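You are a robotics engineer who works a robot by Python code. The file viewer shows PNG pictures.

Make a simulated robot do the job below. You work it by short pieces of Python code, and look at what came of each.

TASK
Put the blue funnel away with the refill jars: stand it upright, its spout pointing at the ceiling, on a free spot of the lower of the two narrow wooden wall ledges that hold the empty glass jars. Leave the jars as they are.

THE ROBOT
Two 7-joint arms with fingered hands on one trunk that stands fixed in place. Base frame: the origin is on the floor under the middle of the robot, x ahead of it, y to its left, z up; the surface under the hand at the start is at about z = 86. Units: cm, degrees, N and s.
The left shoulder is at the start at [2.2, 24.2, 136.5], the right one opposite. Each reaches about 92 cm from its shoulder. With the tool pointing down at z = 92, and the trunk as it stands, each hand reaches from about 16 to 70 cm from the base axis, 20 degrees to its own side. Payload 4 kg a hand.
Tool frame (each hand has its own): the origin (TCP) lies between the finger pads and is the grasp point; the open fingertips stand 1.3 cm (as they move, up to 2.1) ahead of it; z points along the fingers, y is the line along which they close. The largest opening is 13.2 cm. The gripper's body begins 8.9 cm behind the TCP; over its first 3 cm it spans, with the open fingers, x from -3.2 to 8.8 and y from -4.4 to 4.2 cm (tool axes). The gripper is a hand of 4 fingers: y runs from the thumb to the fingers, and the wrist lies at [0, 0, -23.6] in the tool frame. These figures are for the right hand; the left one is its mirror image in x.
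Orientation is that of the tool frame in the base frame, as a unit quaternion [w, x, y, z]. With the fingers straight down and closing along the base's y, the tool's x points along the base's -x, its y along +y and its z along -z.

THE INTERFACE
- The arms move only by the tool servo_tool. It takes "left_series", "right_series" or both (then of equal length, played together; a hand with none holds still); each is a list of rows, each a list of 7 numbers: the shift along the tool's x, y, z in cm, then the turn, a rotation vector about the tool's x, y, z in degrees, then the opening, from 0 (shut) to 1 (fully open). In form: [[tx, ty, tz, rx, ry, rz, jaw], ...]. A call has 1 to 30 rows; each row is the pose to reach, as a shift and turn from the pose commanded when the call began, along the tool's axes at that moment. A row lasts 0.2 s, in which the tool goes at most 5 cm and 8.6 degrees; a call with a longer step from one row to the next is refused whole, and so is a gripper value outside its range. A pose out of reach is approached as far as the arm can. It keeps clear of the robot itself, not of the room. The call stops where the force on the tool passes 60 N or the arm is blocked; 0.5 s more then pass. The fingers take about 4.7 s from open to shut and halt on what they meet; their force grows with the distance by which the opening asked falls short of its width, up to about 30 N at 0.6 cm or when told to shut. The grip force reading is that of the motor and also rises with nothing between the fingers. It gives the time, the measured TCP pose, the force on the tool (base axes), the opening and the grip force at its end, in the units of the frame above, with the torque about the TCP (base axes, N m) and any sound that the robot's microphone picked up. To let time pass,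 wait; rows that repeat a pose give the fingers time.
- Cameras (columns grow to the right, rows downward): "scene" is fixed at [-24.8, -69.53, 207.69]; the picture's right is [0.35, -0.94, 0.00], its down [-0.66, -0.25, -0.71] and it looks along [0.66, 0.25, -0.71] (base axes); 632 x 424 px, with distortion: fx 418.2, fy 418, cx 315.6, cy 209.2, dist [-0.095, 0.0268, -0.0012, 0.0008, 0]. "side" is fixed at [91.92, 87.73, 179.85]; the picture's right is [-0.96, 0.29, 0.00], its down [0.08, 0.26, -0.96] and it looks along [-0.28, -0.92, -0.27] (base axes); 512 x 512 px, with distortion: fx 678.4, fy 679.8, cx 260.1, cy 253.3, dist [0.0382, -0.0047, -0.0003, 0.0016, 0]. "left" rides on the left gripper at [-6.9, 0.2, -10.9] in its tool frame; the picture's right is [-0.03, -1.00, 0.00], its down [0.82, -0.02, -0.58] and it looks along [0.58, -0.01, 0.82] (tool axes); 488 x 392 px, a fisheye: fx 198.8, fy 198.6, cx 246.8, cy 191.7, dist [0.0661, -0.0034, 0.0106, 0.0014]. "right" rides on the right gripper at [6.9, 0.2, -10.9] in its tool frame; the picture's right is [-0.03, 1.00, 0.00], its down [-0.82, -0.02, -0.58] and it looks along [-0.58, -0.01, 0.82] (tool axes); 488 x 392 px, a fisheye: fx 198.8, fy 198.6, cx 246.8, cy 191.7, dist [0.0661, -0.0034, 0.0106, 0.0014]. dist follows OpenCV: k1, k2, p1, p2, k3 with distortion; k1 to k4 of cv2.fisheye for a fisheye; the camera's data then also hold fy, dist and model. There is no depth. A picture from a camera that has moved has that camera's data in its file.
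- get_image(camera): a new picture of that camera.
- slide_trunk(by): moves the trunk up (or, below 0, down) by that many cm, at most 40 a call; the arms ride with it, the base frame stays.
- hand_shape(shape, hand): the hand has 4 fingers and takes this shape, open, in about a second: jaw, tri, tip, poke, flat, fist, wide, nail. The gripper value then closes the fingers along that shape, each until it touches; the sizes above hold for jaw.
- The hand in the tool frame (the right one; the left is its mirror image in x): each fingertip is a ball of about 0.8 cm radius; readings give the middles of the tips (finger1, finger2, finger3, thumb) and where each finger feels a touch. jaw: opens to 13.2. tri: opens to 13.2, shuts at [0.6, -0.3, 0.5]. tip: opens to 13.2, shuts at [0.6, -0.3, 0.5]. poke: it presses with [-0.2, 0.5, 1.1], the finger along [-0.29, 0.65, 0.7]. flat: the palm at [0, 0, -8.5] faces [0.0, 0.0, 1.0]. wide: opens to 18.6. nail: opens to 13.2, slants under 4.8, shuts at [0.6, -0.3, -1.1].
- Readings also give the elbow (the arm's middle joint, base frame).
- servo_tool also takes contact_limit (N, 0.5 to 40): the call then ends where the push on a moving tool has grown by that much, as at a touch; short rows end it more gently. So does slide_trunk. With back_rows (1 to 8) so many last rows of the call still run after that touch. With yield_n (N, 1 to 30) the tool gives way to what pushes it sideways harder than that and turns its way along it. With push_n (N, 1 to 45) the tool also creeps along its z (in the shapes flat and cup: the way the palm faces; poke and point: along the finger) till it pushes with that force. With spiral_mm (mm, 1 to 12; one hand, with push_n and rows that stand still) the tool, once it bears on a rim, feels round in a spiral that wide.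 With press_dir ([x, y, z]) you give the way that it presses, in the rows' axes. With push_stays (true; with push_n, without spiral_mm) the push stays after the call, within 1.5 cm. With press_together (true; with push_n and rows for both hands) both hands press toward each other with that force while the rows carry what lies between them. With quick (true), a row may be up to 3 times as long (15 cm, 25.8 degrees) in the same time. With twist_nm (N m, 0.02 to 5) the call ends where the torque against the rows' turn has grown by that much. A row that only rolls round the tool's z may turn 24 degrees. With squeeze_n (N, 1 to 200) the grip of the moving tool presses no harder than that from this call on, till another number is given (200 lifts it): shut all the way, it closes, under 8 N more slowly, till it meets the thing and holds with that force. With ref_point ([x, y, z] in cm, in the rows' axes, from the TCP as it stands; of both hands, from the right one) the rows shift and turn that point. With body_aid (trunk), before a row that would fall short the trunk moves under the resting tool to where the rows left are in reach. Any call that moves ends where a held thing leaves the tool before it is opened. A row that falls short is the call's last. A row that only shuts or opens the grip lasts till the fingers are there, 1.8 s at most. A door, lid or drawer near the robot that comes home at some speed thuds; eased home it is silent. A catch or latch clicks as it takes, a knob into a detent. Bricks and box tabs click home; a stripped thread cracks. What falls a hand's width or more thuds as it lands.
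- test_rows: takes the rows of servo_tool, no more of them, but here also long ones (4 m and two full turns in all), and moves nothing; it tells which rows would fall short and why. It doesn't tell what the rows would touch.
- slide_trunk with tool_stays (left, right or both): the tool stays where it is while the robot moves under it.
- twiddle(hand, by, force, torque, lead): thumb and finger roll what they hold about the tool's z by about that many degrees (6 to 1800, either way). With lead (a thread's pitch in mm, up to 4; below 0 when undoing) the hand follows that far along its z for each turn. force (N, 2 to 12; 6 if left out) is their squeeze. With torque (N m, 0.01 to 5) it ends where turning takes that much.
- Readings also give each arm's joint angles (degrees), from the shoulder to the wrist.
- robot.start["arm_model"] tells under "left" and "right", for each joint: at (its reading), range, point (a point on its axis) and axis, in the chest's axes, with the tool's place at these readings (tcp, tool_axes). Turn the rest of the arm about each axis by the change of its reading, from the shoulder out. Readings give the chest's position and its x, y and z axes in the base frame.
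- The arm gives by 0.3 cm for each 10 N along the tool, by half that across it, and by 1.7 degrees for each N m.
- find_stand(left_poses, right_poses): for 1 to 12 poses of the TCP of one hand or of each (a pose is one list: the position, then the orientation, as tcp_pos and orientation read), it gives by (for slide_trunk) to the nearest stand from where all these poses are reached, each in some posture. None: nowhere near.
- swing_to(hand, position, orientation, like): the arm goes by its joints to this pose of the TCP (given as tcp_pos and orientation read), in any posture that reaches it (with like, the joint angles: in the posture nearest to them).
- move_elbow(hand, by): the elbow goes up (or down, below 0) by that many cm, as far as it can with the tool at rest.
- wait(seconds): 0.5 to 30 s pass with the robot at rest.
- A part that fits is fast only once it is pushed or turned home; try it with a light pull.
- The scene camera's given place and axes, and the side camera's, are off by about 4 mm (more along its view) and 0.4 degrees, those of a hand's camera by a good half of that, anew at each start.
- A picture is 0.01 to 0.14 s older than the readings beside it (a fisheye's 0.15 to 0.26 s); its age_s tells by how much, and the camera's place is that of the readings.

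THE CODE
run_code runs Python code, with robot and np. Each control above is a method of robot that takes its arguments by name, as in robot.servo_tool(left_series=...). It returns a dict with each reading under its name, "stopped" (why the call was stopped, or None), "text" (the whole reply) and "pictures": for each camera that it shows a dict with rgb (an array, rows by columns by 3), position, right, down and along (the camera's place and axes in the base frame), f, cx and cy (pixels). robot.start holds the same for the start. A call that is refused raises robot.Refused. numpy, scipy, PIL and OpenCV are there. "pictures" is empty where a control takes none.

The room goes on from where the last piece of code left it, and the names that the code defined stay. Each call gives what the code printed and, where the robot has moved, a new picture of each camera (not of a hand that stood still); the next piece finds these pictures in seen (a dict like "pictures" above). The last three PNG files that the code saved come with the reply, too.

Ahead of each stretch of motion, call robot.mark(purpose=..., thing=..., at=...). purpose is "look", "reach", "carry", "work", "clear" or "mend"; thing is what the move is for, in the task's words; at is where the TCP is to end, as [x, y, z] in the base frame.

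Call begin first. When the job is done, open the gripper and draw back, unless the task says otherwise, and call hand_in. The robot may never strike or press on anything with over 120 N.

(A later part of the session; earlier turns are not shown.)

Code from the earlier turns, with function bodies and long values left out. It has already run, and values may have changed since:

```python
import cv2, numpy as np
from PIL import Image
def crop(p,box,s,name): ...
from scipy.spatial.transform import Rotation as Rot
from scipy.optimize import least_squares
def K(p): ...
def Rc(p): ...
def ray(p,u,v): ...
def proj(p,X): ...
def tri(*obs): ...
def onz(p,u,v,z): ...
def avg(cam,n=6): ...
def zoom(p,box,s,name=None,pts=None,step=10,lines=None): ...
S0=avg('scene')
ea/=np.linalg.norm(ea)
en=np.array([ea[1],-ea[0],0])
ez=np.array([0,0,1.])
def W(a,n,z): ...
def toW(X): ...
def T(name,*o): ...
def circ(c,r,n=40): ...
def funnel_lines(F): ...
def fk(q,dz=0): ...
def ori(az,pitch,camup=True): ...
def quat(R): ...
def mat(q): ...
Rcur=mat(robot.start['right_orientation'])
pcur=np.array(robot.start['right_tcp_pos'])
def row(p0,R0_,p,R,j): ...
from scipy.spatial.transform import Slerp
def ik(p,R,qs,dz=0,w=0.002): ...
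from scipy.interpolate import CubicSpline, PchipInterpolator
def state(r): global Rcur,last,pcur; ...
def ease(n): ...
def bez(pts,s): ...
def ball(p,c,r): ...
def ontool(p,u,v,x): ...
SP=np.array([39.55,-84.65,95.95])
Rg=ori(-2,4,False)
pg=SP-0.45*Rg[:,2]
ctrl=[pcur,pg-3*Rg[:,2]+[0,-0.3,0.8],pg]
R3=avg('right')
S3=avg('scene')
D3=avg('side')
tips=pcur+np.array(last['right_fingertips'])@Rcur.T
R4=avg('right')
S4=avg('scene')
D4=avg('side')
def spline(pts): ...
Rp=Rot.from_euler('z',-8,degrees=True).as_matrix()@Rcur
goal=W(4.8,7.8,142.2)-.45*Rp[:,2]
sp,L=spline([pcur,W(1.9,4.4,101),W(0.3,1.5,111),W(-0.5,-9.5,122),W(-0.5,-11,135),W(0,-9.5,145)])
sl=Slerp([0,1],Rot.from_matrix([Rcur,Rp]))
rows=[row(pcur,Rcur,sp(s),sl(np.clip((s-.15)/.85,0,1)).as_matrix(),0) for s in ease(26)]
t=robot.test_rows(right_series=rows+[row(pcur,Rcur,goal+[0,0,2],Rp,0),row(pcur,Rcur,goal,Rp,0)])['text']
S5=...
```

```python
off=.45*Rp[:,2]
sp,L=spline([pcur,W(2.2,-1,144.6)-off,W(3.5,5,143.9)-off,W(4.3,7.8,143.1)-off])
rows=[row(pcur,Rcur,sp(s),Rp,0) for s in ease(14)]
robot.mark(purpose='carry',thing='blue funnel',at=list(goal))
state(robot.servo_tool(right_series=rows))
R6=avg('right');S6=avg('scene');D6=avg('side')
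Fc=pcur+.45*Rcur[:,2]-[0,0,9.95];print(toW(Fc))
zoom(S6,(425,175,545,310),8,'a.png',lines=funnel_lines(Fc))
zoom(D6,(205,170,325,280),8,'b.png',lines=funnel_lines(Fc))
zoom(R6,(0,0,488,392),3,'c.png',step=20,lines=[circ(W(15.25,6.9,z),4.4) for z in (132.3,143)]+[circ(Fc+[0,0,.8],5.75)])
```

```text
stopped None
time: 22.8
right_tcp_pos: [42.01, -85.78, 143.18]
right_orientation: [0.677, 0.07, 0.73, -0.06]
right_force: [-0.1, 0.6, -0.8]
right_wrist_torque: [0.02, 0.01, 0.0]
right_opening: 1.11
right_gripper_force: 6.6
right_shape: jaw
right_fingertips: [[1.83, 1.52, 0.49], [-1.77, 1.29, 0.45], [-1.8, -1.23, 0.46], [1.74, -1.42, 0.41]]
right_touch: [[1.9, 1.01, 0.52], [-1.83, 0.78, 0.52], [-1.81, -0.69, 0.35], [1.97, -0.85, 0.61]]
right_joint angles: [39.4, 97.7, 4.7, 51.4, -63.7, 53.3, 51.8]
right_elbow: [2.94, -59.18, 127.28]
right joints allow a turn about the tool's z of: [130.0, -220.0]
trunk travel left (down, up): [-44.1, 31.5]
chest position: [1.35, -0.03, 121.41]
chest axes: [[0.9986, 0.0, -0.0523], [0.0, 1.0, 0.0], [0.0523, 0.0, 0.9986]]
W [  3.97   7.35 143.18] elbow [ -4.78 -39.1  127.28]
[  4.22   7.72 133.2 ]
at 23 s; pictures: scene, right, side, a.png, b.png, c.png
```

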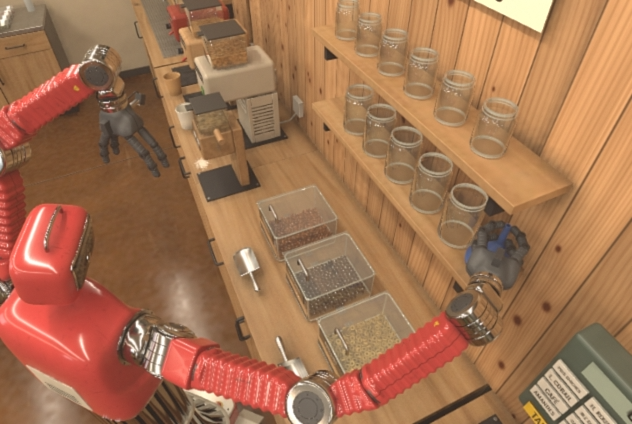

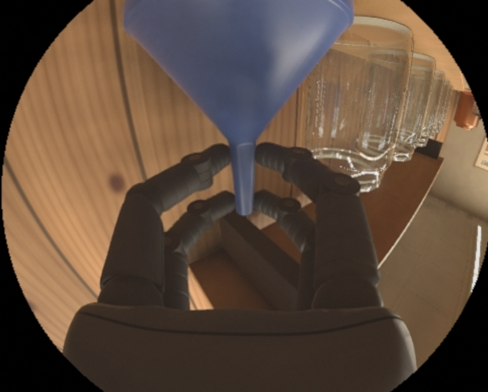

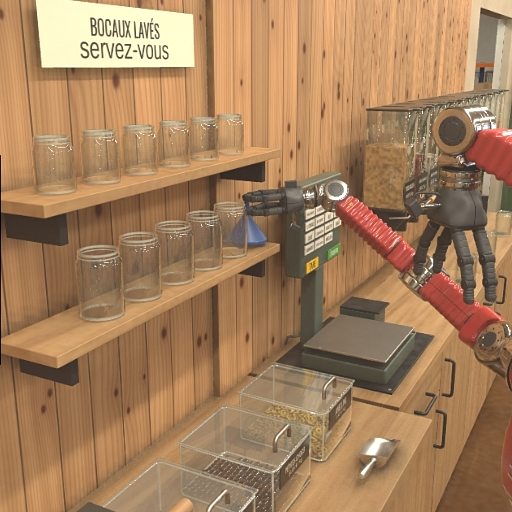

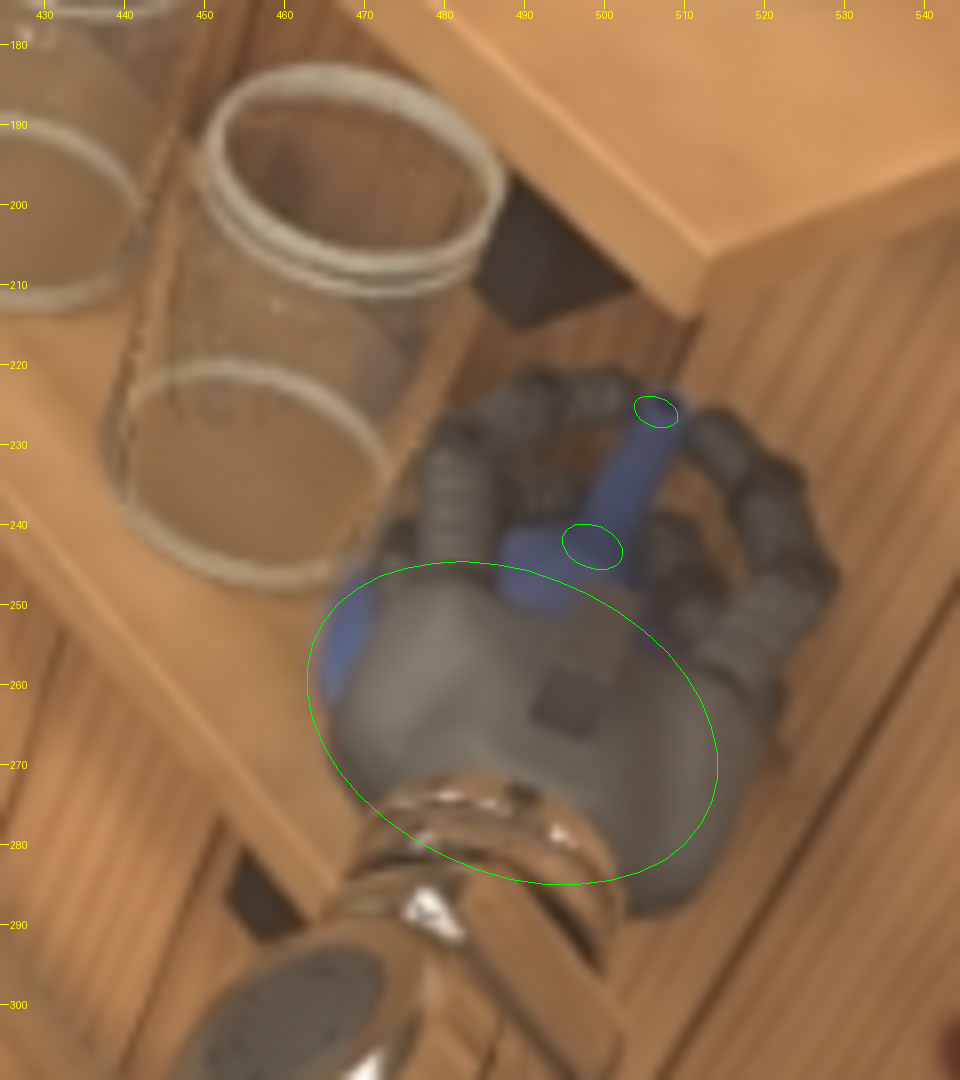

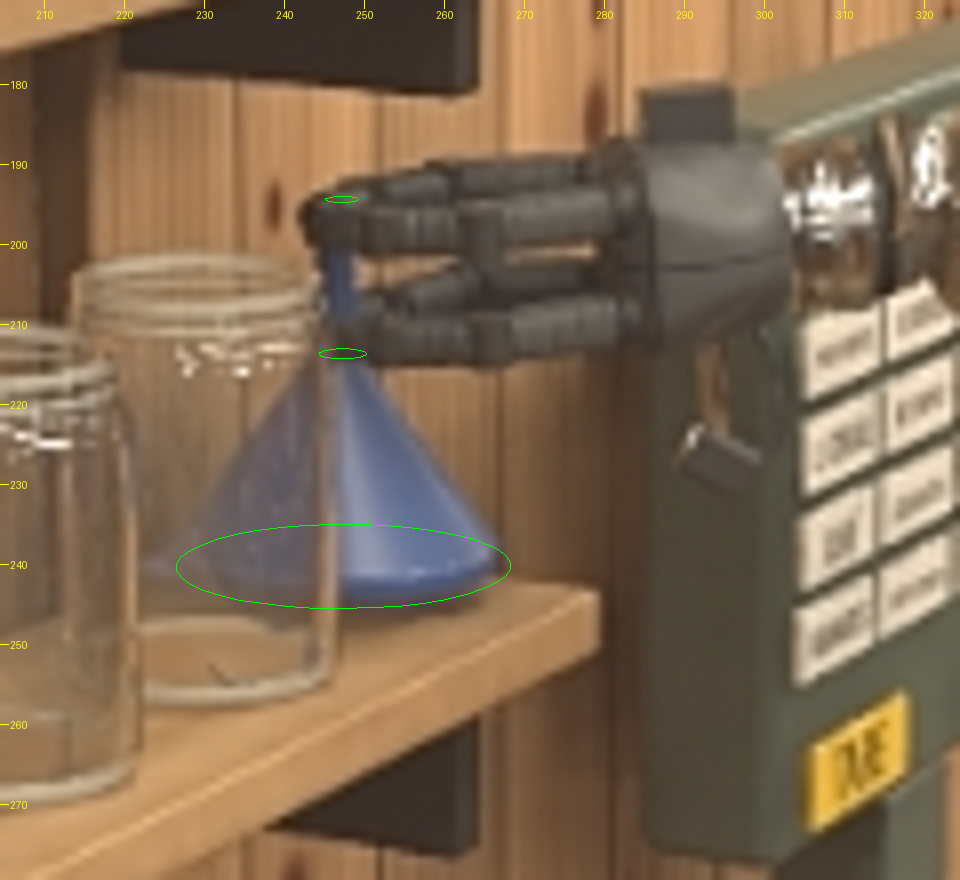

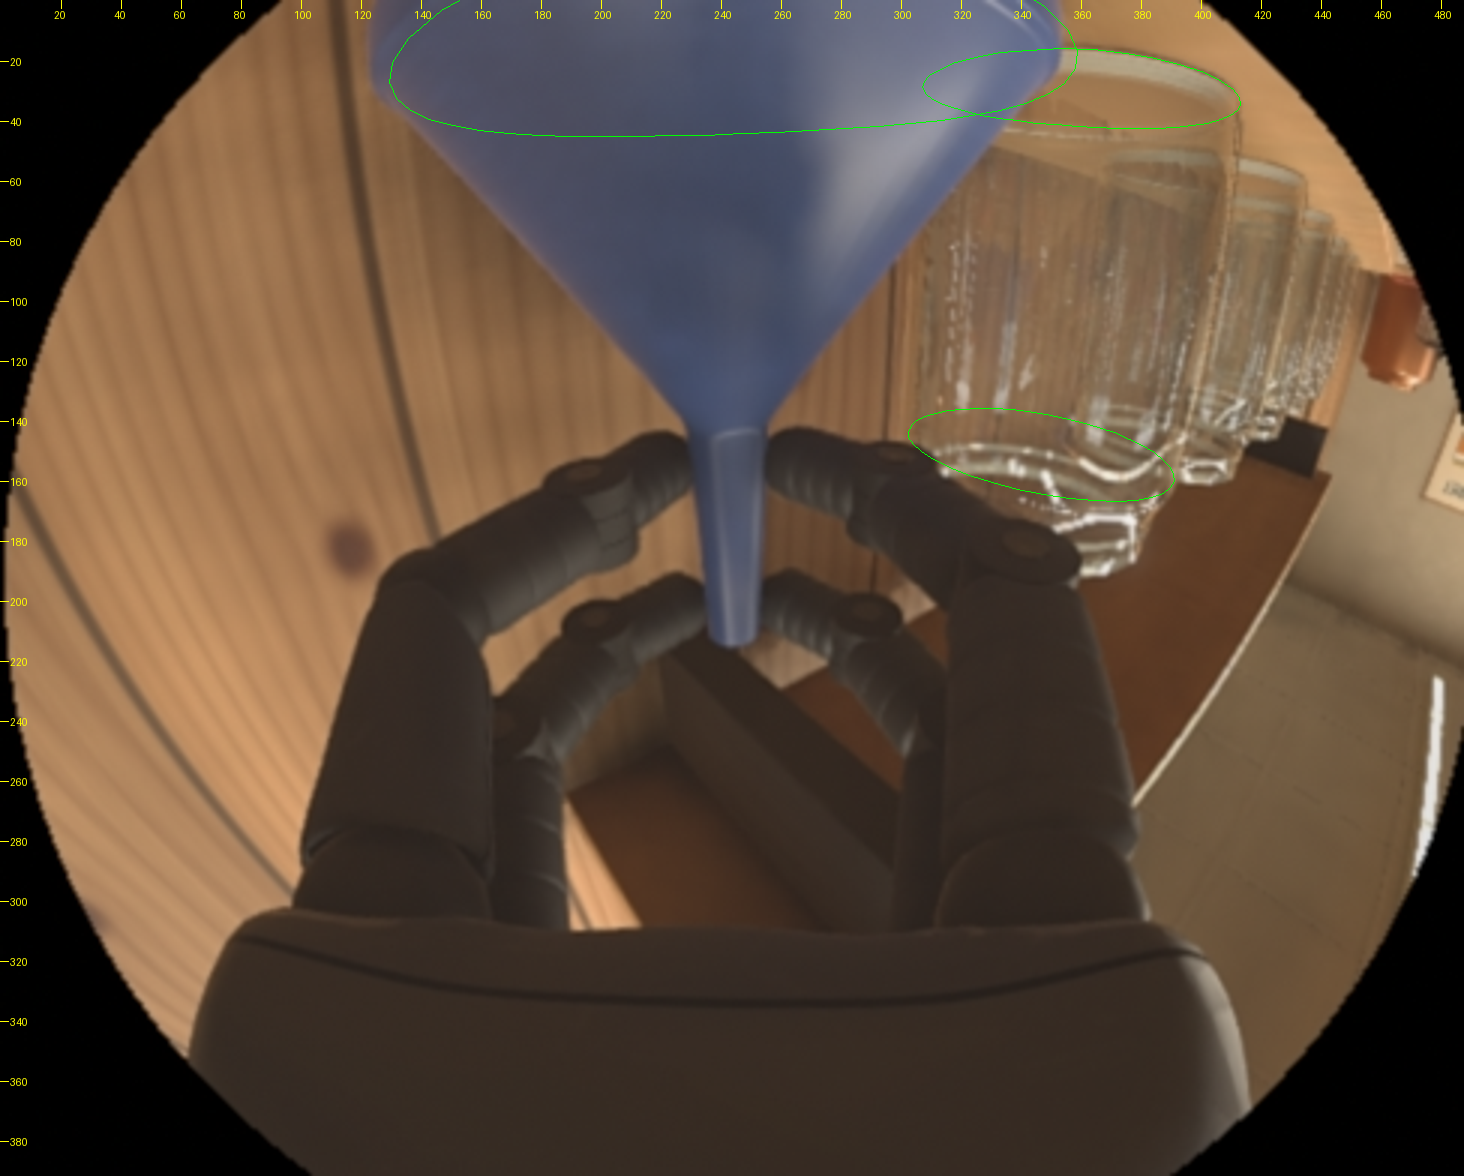

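```python
steps=[(.25,-.1),(.55,-.25),(.72,-.45),(.72,-.65),(.72,-.8),(.72,-.95),(.72,-1.1),(.72,-1.22),(.72,-1.34),(.72,-1.46),(.72,-1.58),(.72,-1.7)]
rows=[list(Rcur.T@(ea*a+ez*z))+[0,0,0,0] for a,z in steps]
robot.mark(purpose='carry',thing='blue funnel',at=list(pcur+ea*.72-ez*1.1))
state(robot.servo_tool(right_series=rows,contact_limit=2.5))
R7=avg('right');S7=avg('scene');D7=avg('side')
Fc=pcur+.45*Rcur[:,2]-[0,0,9.95];print(toW(Fc))
zoom(S7,(425,175,545,310),7,'a.png')
zoom(D7,(205,170,325,280),8,'b.png')
zoom(R7,(0,0,488,392),2,'c.png',step=20)
```

```text
stopped stopped in row 6 (right hand): the force on the tool changed by as much as was asked; the commanded pose now lies on the row's line, as far along as the tool got
time: 24.5
right_tcp_pos: [42.59, -85.38, 142.49]
right_orientation: [0.677, 0.07, 0.73, -0.06]
right_force: [-0.7, -0.7, 0.7]
right_wrist_torque: [0.03, -0.01, 0.01]
right_opening: 1.01
right_gripper_force: 7.0
right_shape: jaw
right_fingertips: [[1.75, 1.46, 0.6], [-1.77, 1.29, 0.45], [-1.8, -1.23, 0.46], [1.74, -1.42, 0.41]]
right_touch: [[1.9, 1.04, 0.65], [-1.83, 0.77, 0.45], [-1.9, -0.69, 0.36], [1.88, -0.82, 0.65]]
right_joint angles: [48.1, 95.3, -0.6, 53.9, -69.0, 53.9, 54.1]
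right_elbow: [3.2, -59.64, 125.76]
right joints allow a turn about the tool's z of: [160.0, -220.0]
trunk travel left (down, up): [-44.0, 31.5]
chest position: [1.34, -0.05, 121.41]
chest axes: [[0.9986, 0.0, -0.0523], [0.0, 1.0, 0.0001], [0.0523, -0.0001, 0.9986]]
stopped in row 6 (right hand): the force on the tool changed by as much as was asked; the commanded pose now lies on the row's line, as far along as the tool got
W [  4.66   7.48 142.49] elbow [ -4.92 -38.59 125.76]
[  4.92   7.85 132.51]
at 24 s; pictures: scene, right, side, a.png, b.png, c.png
```

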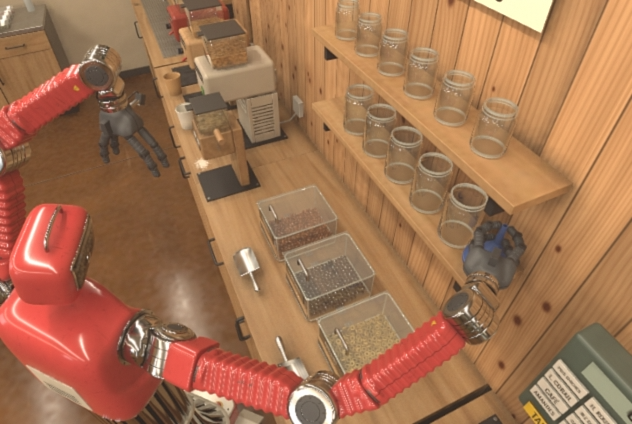

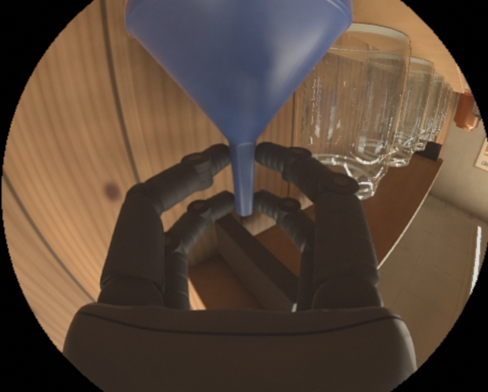

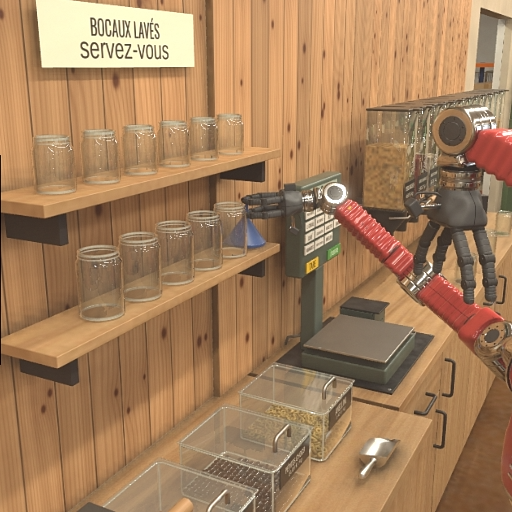

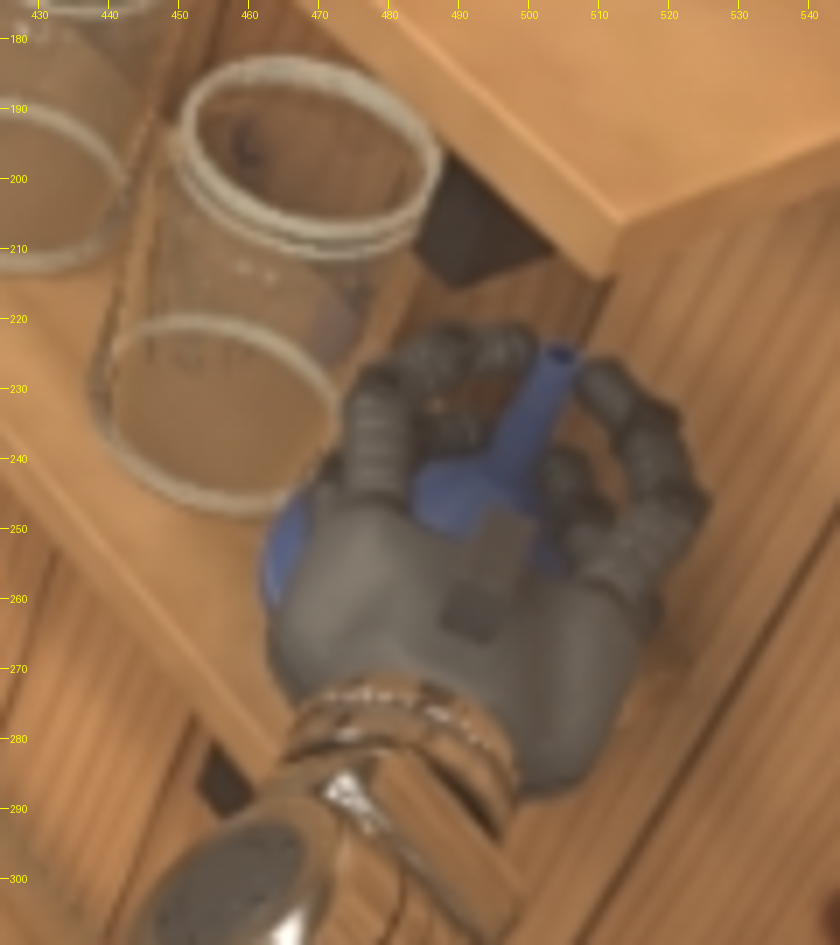

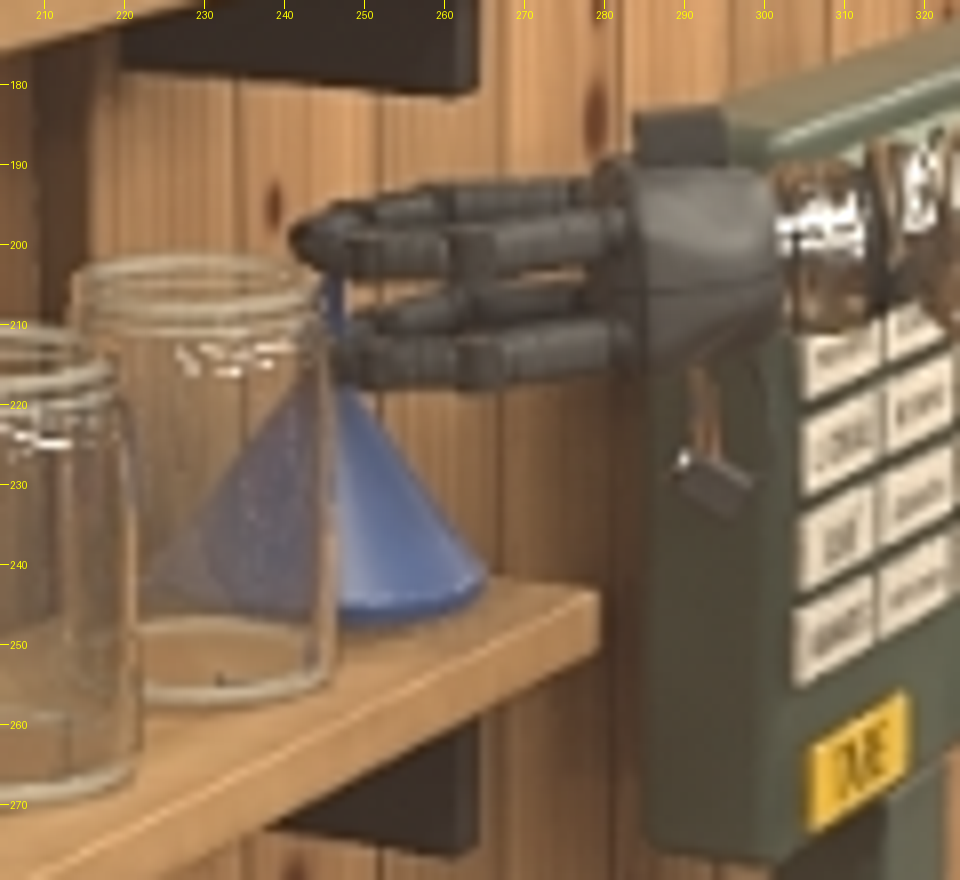

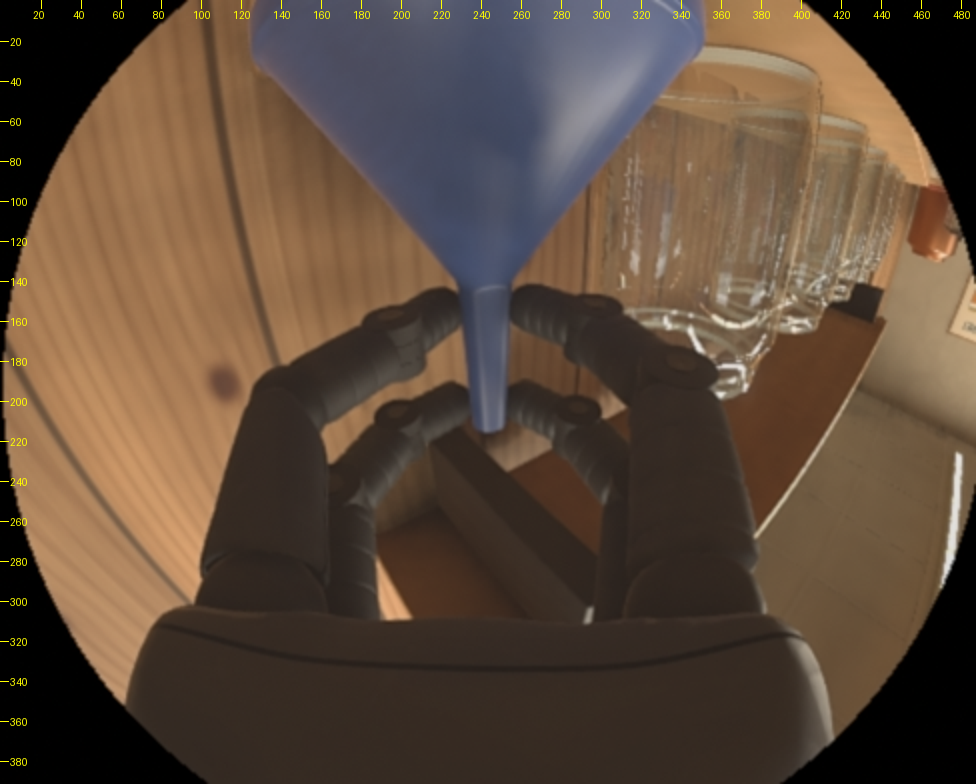

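```python
end=pcur-Rcur[:,2]*16-en*7+ez*0.5
robot.mark(purpose='clear',thing='blue funnel',at=list(end))
ctrl=[pcur,pcur-Rcur[:,2]*10+ez*.4,end]
rows=[[0,0,0,0,0,0,.3]]+[row(pcur,Rcur,bez(ctrl,s),Rcur,.3+.3*s) for s in ease(14)]
t=robot.test_rows(right_series=rows)['text'];print(t)
if t.startswith('every'):
    state(robot.servo_tool(right_series=rows))
    R8=avg('right');S8=avg('scene');D8=avg('side')
    zoom(S8,(425,175,545,310),7,'a.png')
    zoom(D8,(205,170,325,280),8,'b.png')
    zoom(R8,(120,0,420,200),4,'c.png',step=20)
```

```text
every row is in reach
right fingertips at the last pose, as now bent (base frame): [[22.7, -76.2, 142.5], [22.8, -76.4, 146.1], [22.3, -79.0, 146.1], [22.0, -79.0, 142.5]]
stopped None
time: 28.9
right_tcp_pos: [21.86, -77.63, 144.31]
right_orientation: [0.677, 0.07, 0.73, -0.06]
right_force: [-0.2, -0.2, -0.4]
right_wrist_torque: [0.0, 0.04, -0.01]
right_opening: 7.8
right_gripper_force: 0.1
right_shape: jaw
right_fingertips: [[1.82, 4.74, 0.48], [-1.77, 4.69, 0.48], [-1.85, -4.64, 0.48], [1.85, -4.75, 0.56]]
right_joint angles: [89.4, 127.6, -45.4, 82.7, -50.1, 55.8, 59.4]
right_elbow: [-16.57, -53.45, 124.71]
right joints allow a turn about the tool's z of: [150.0, -240.0]
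trunk travel left (down, up): [-44.0, 31.5]
chest position: [1.36, -0.01, 121.35]
chest axes: [[0.9986, 0.0, -0.0527], [0.0, 1.0, 0.0001], [0.0527, -0.0001, 0.9986]]
W [ -4.49 -12.67 144.31] elbow [-14.49 -56.96 124.71]
at 29 s; pictures: scene, right, side, a.png, b.png, c.png
```

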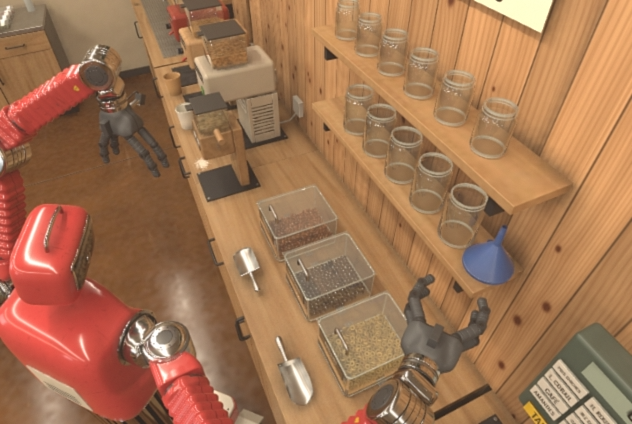

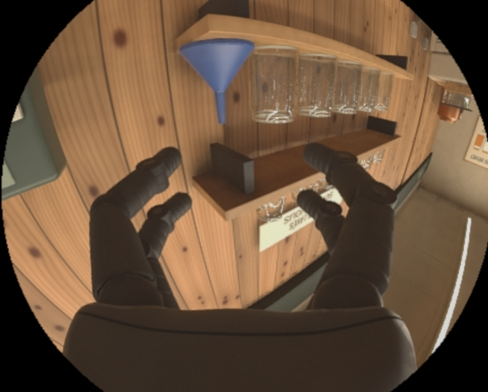

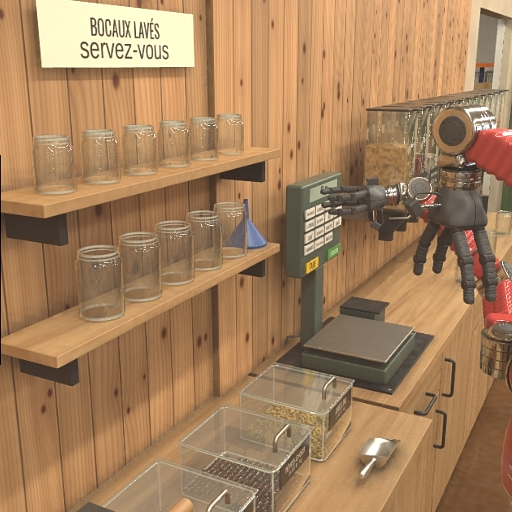

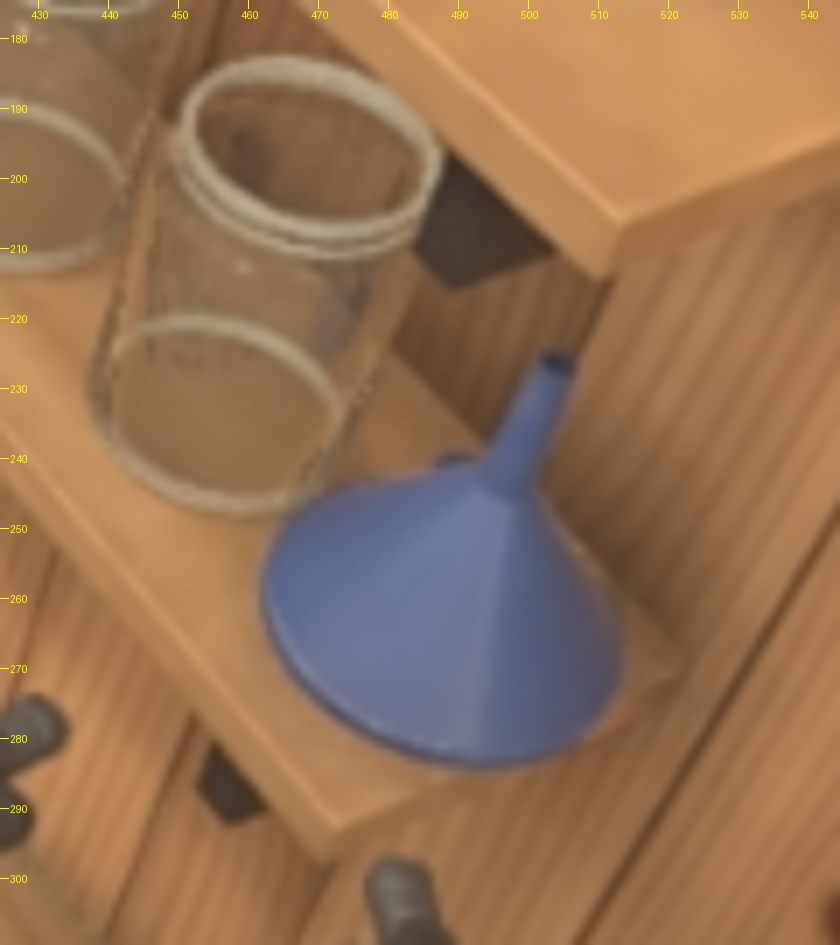

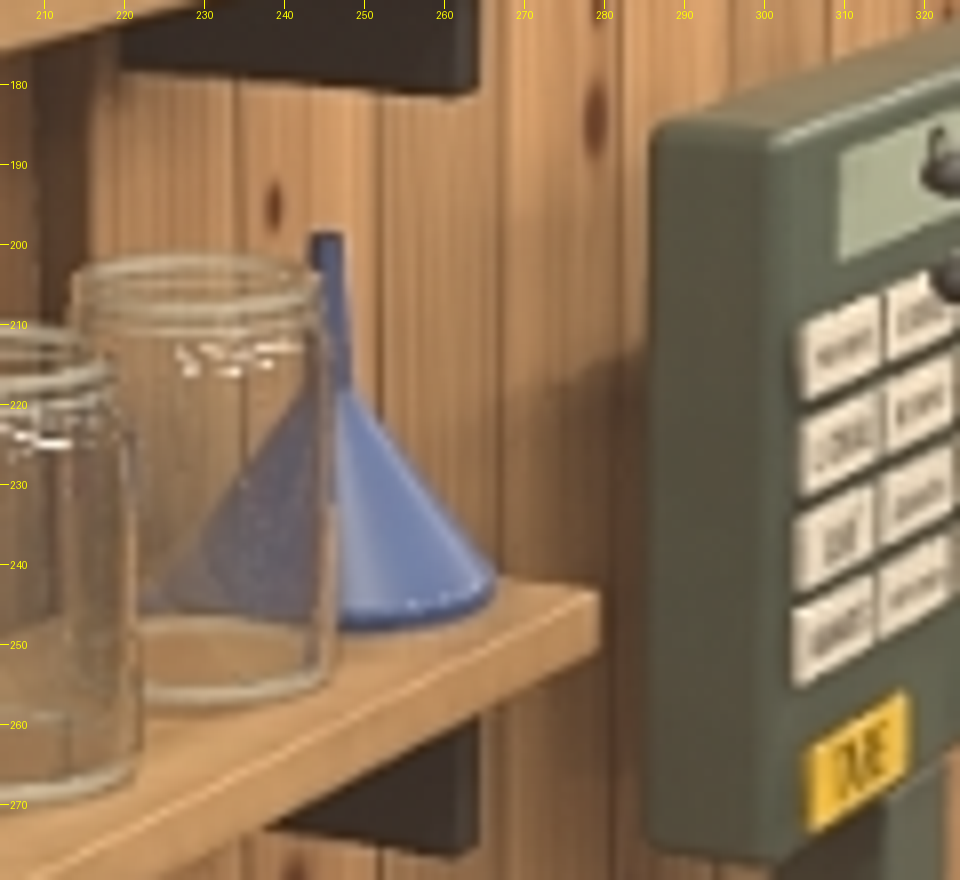

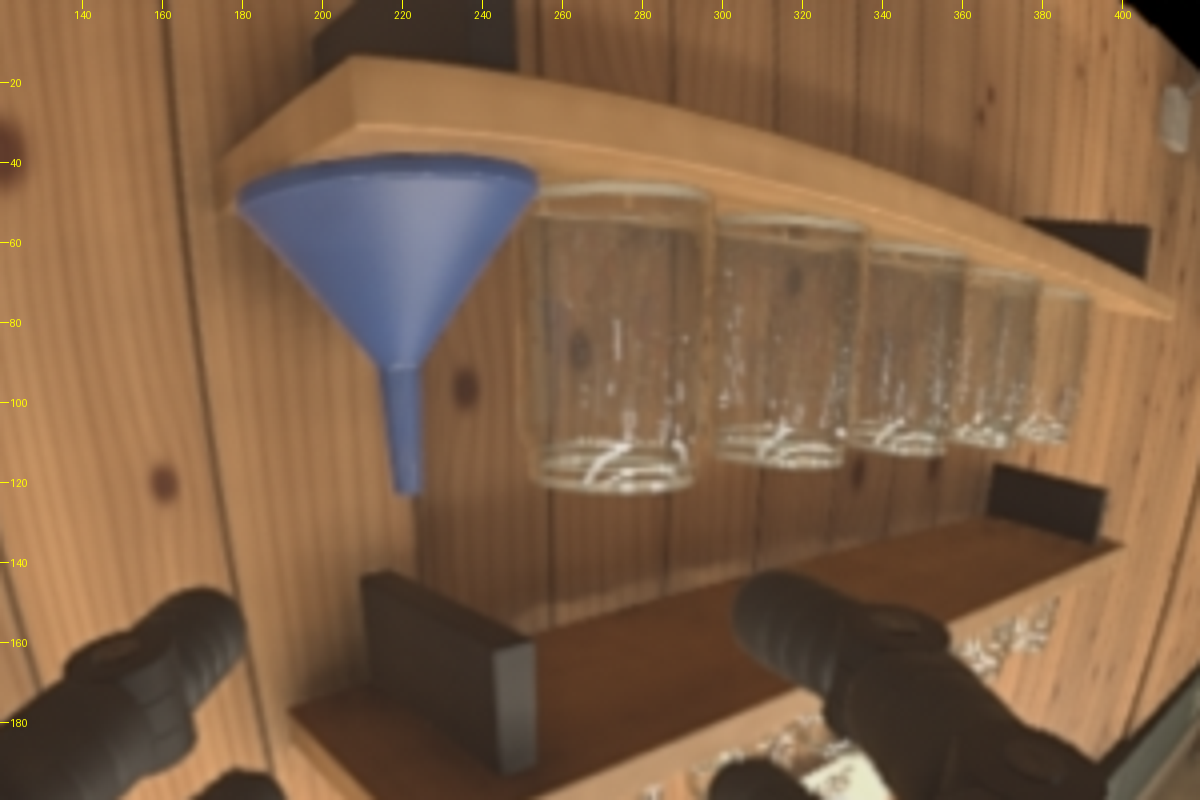

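```python
T('tip',(S8,503.8,226.4),(D8,245.2,198.8),(R8,221.5,122.3))
pts=np.array([toW(onz(S8,u,v,132.3))[:2] for u,v in [(461.3,260),(465,270.5),(474,279),(485,283.7),(495,284.6),(505,281.8),(511.5,275.5)]])
r=least_squares(lambda c:np.linalg.norm(pts-c[:2],axis=1)-5.72,[5,7]);print('base centre',r.x,r.fun.round(2))
d=np.abs(S8['rgb'].astype(int)-S0['rgb'].astype(int)).clip(0,63)*4
Image.fromarray(d.astype(np.uint8)).resize((1264,848)).save('a.png')
```

```text
tip [ 43.15 -85.74 144.75] [  4.8    8.13 144.75] [array([0.5, 0.8]), array([-0.3,  0.1]), array([1. , 0.5])]
base centre [4.83155593 8.03454173] [ 0.04  0.04  0.02 -0.01 -0.05 -0.03  0.12]
at 29 s; pictures: a.png
```

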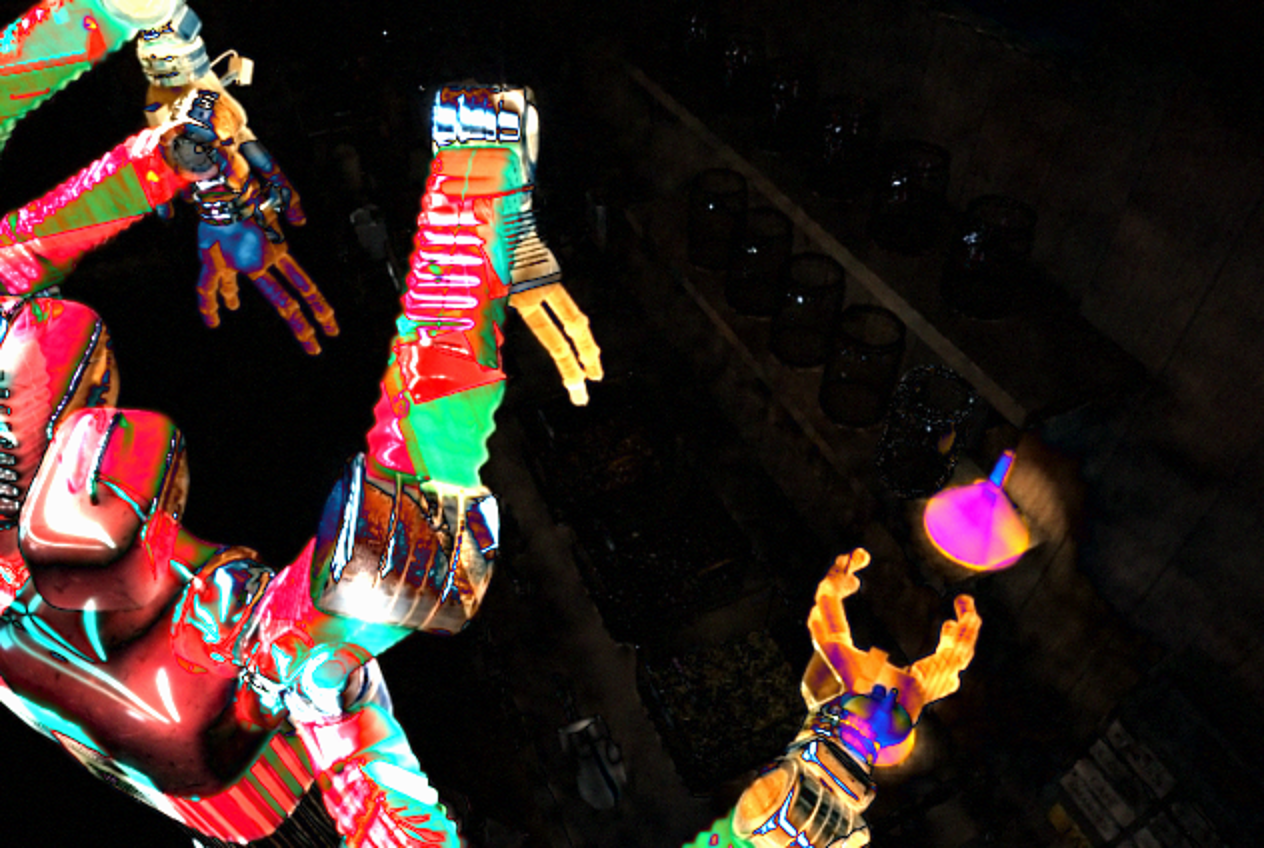

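```python
g=lambda S,b:cv2.cvtColor(S['rgb'],cv2.COLOR_RGB2GRAY).astype(np.float32)[b[1]:b[3],b[0]:b[2]]
for nm,S in [('front',S5),('hover',S6),('down',S7),('end',S8)]:
    out=[]
    for b in [(446,179,491,215),(415,148,456,180)]:
        w=np.eye(2,3,dtype=np.float32);cc,w=cv2.findTransformECC(g(S0,b),g(S,b),w,cv2.MOTION_TRANSLATION)
        dd=g(S,b)-g(S0,b);out.append((w[:,2].round(3),round(float((dd-cv2.GaussianBlur(dd,(0,0),2)).std()),2)))
    print(nm,out)
print('gap',np.linalg.norm(r.x-[15.25,6.9])-5.72-4.45)
```

```text
front [(array([-0.029,  0.018], dtype=float32), 1.52), (array([-0.066, -0.028], dtype=float32), 1.29)]
hover [(array([-0.019,  0.002], dtype=float32), 1.45), (array([-0.077,  0.002], dtype=float32), 1.24)]
down [(array([-0.041, -0.065], dtype=float32), 2.45), (array([-0.067, -0.002], dtype=float32), 1.28)]
end [(array([-0.075, -0.039], dtype=float32), 2.72), (array([-0.07, -0.01], dtype=float32), 1.32)]
gap 0.3100363414354028
at 29 s; pictures: none, as the robot has not moved
```

Request:
hand_in()

```text
Handed in.
```

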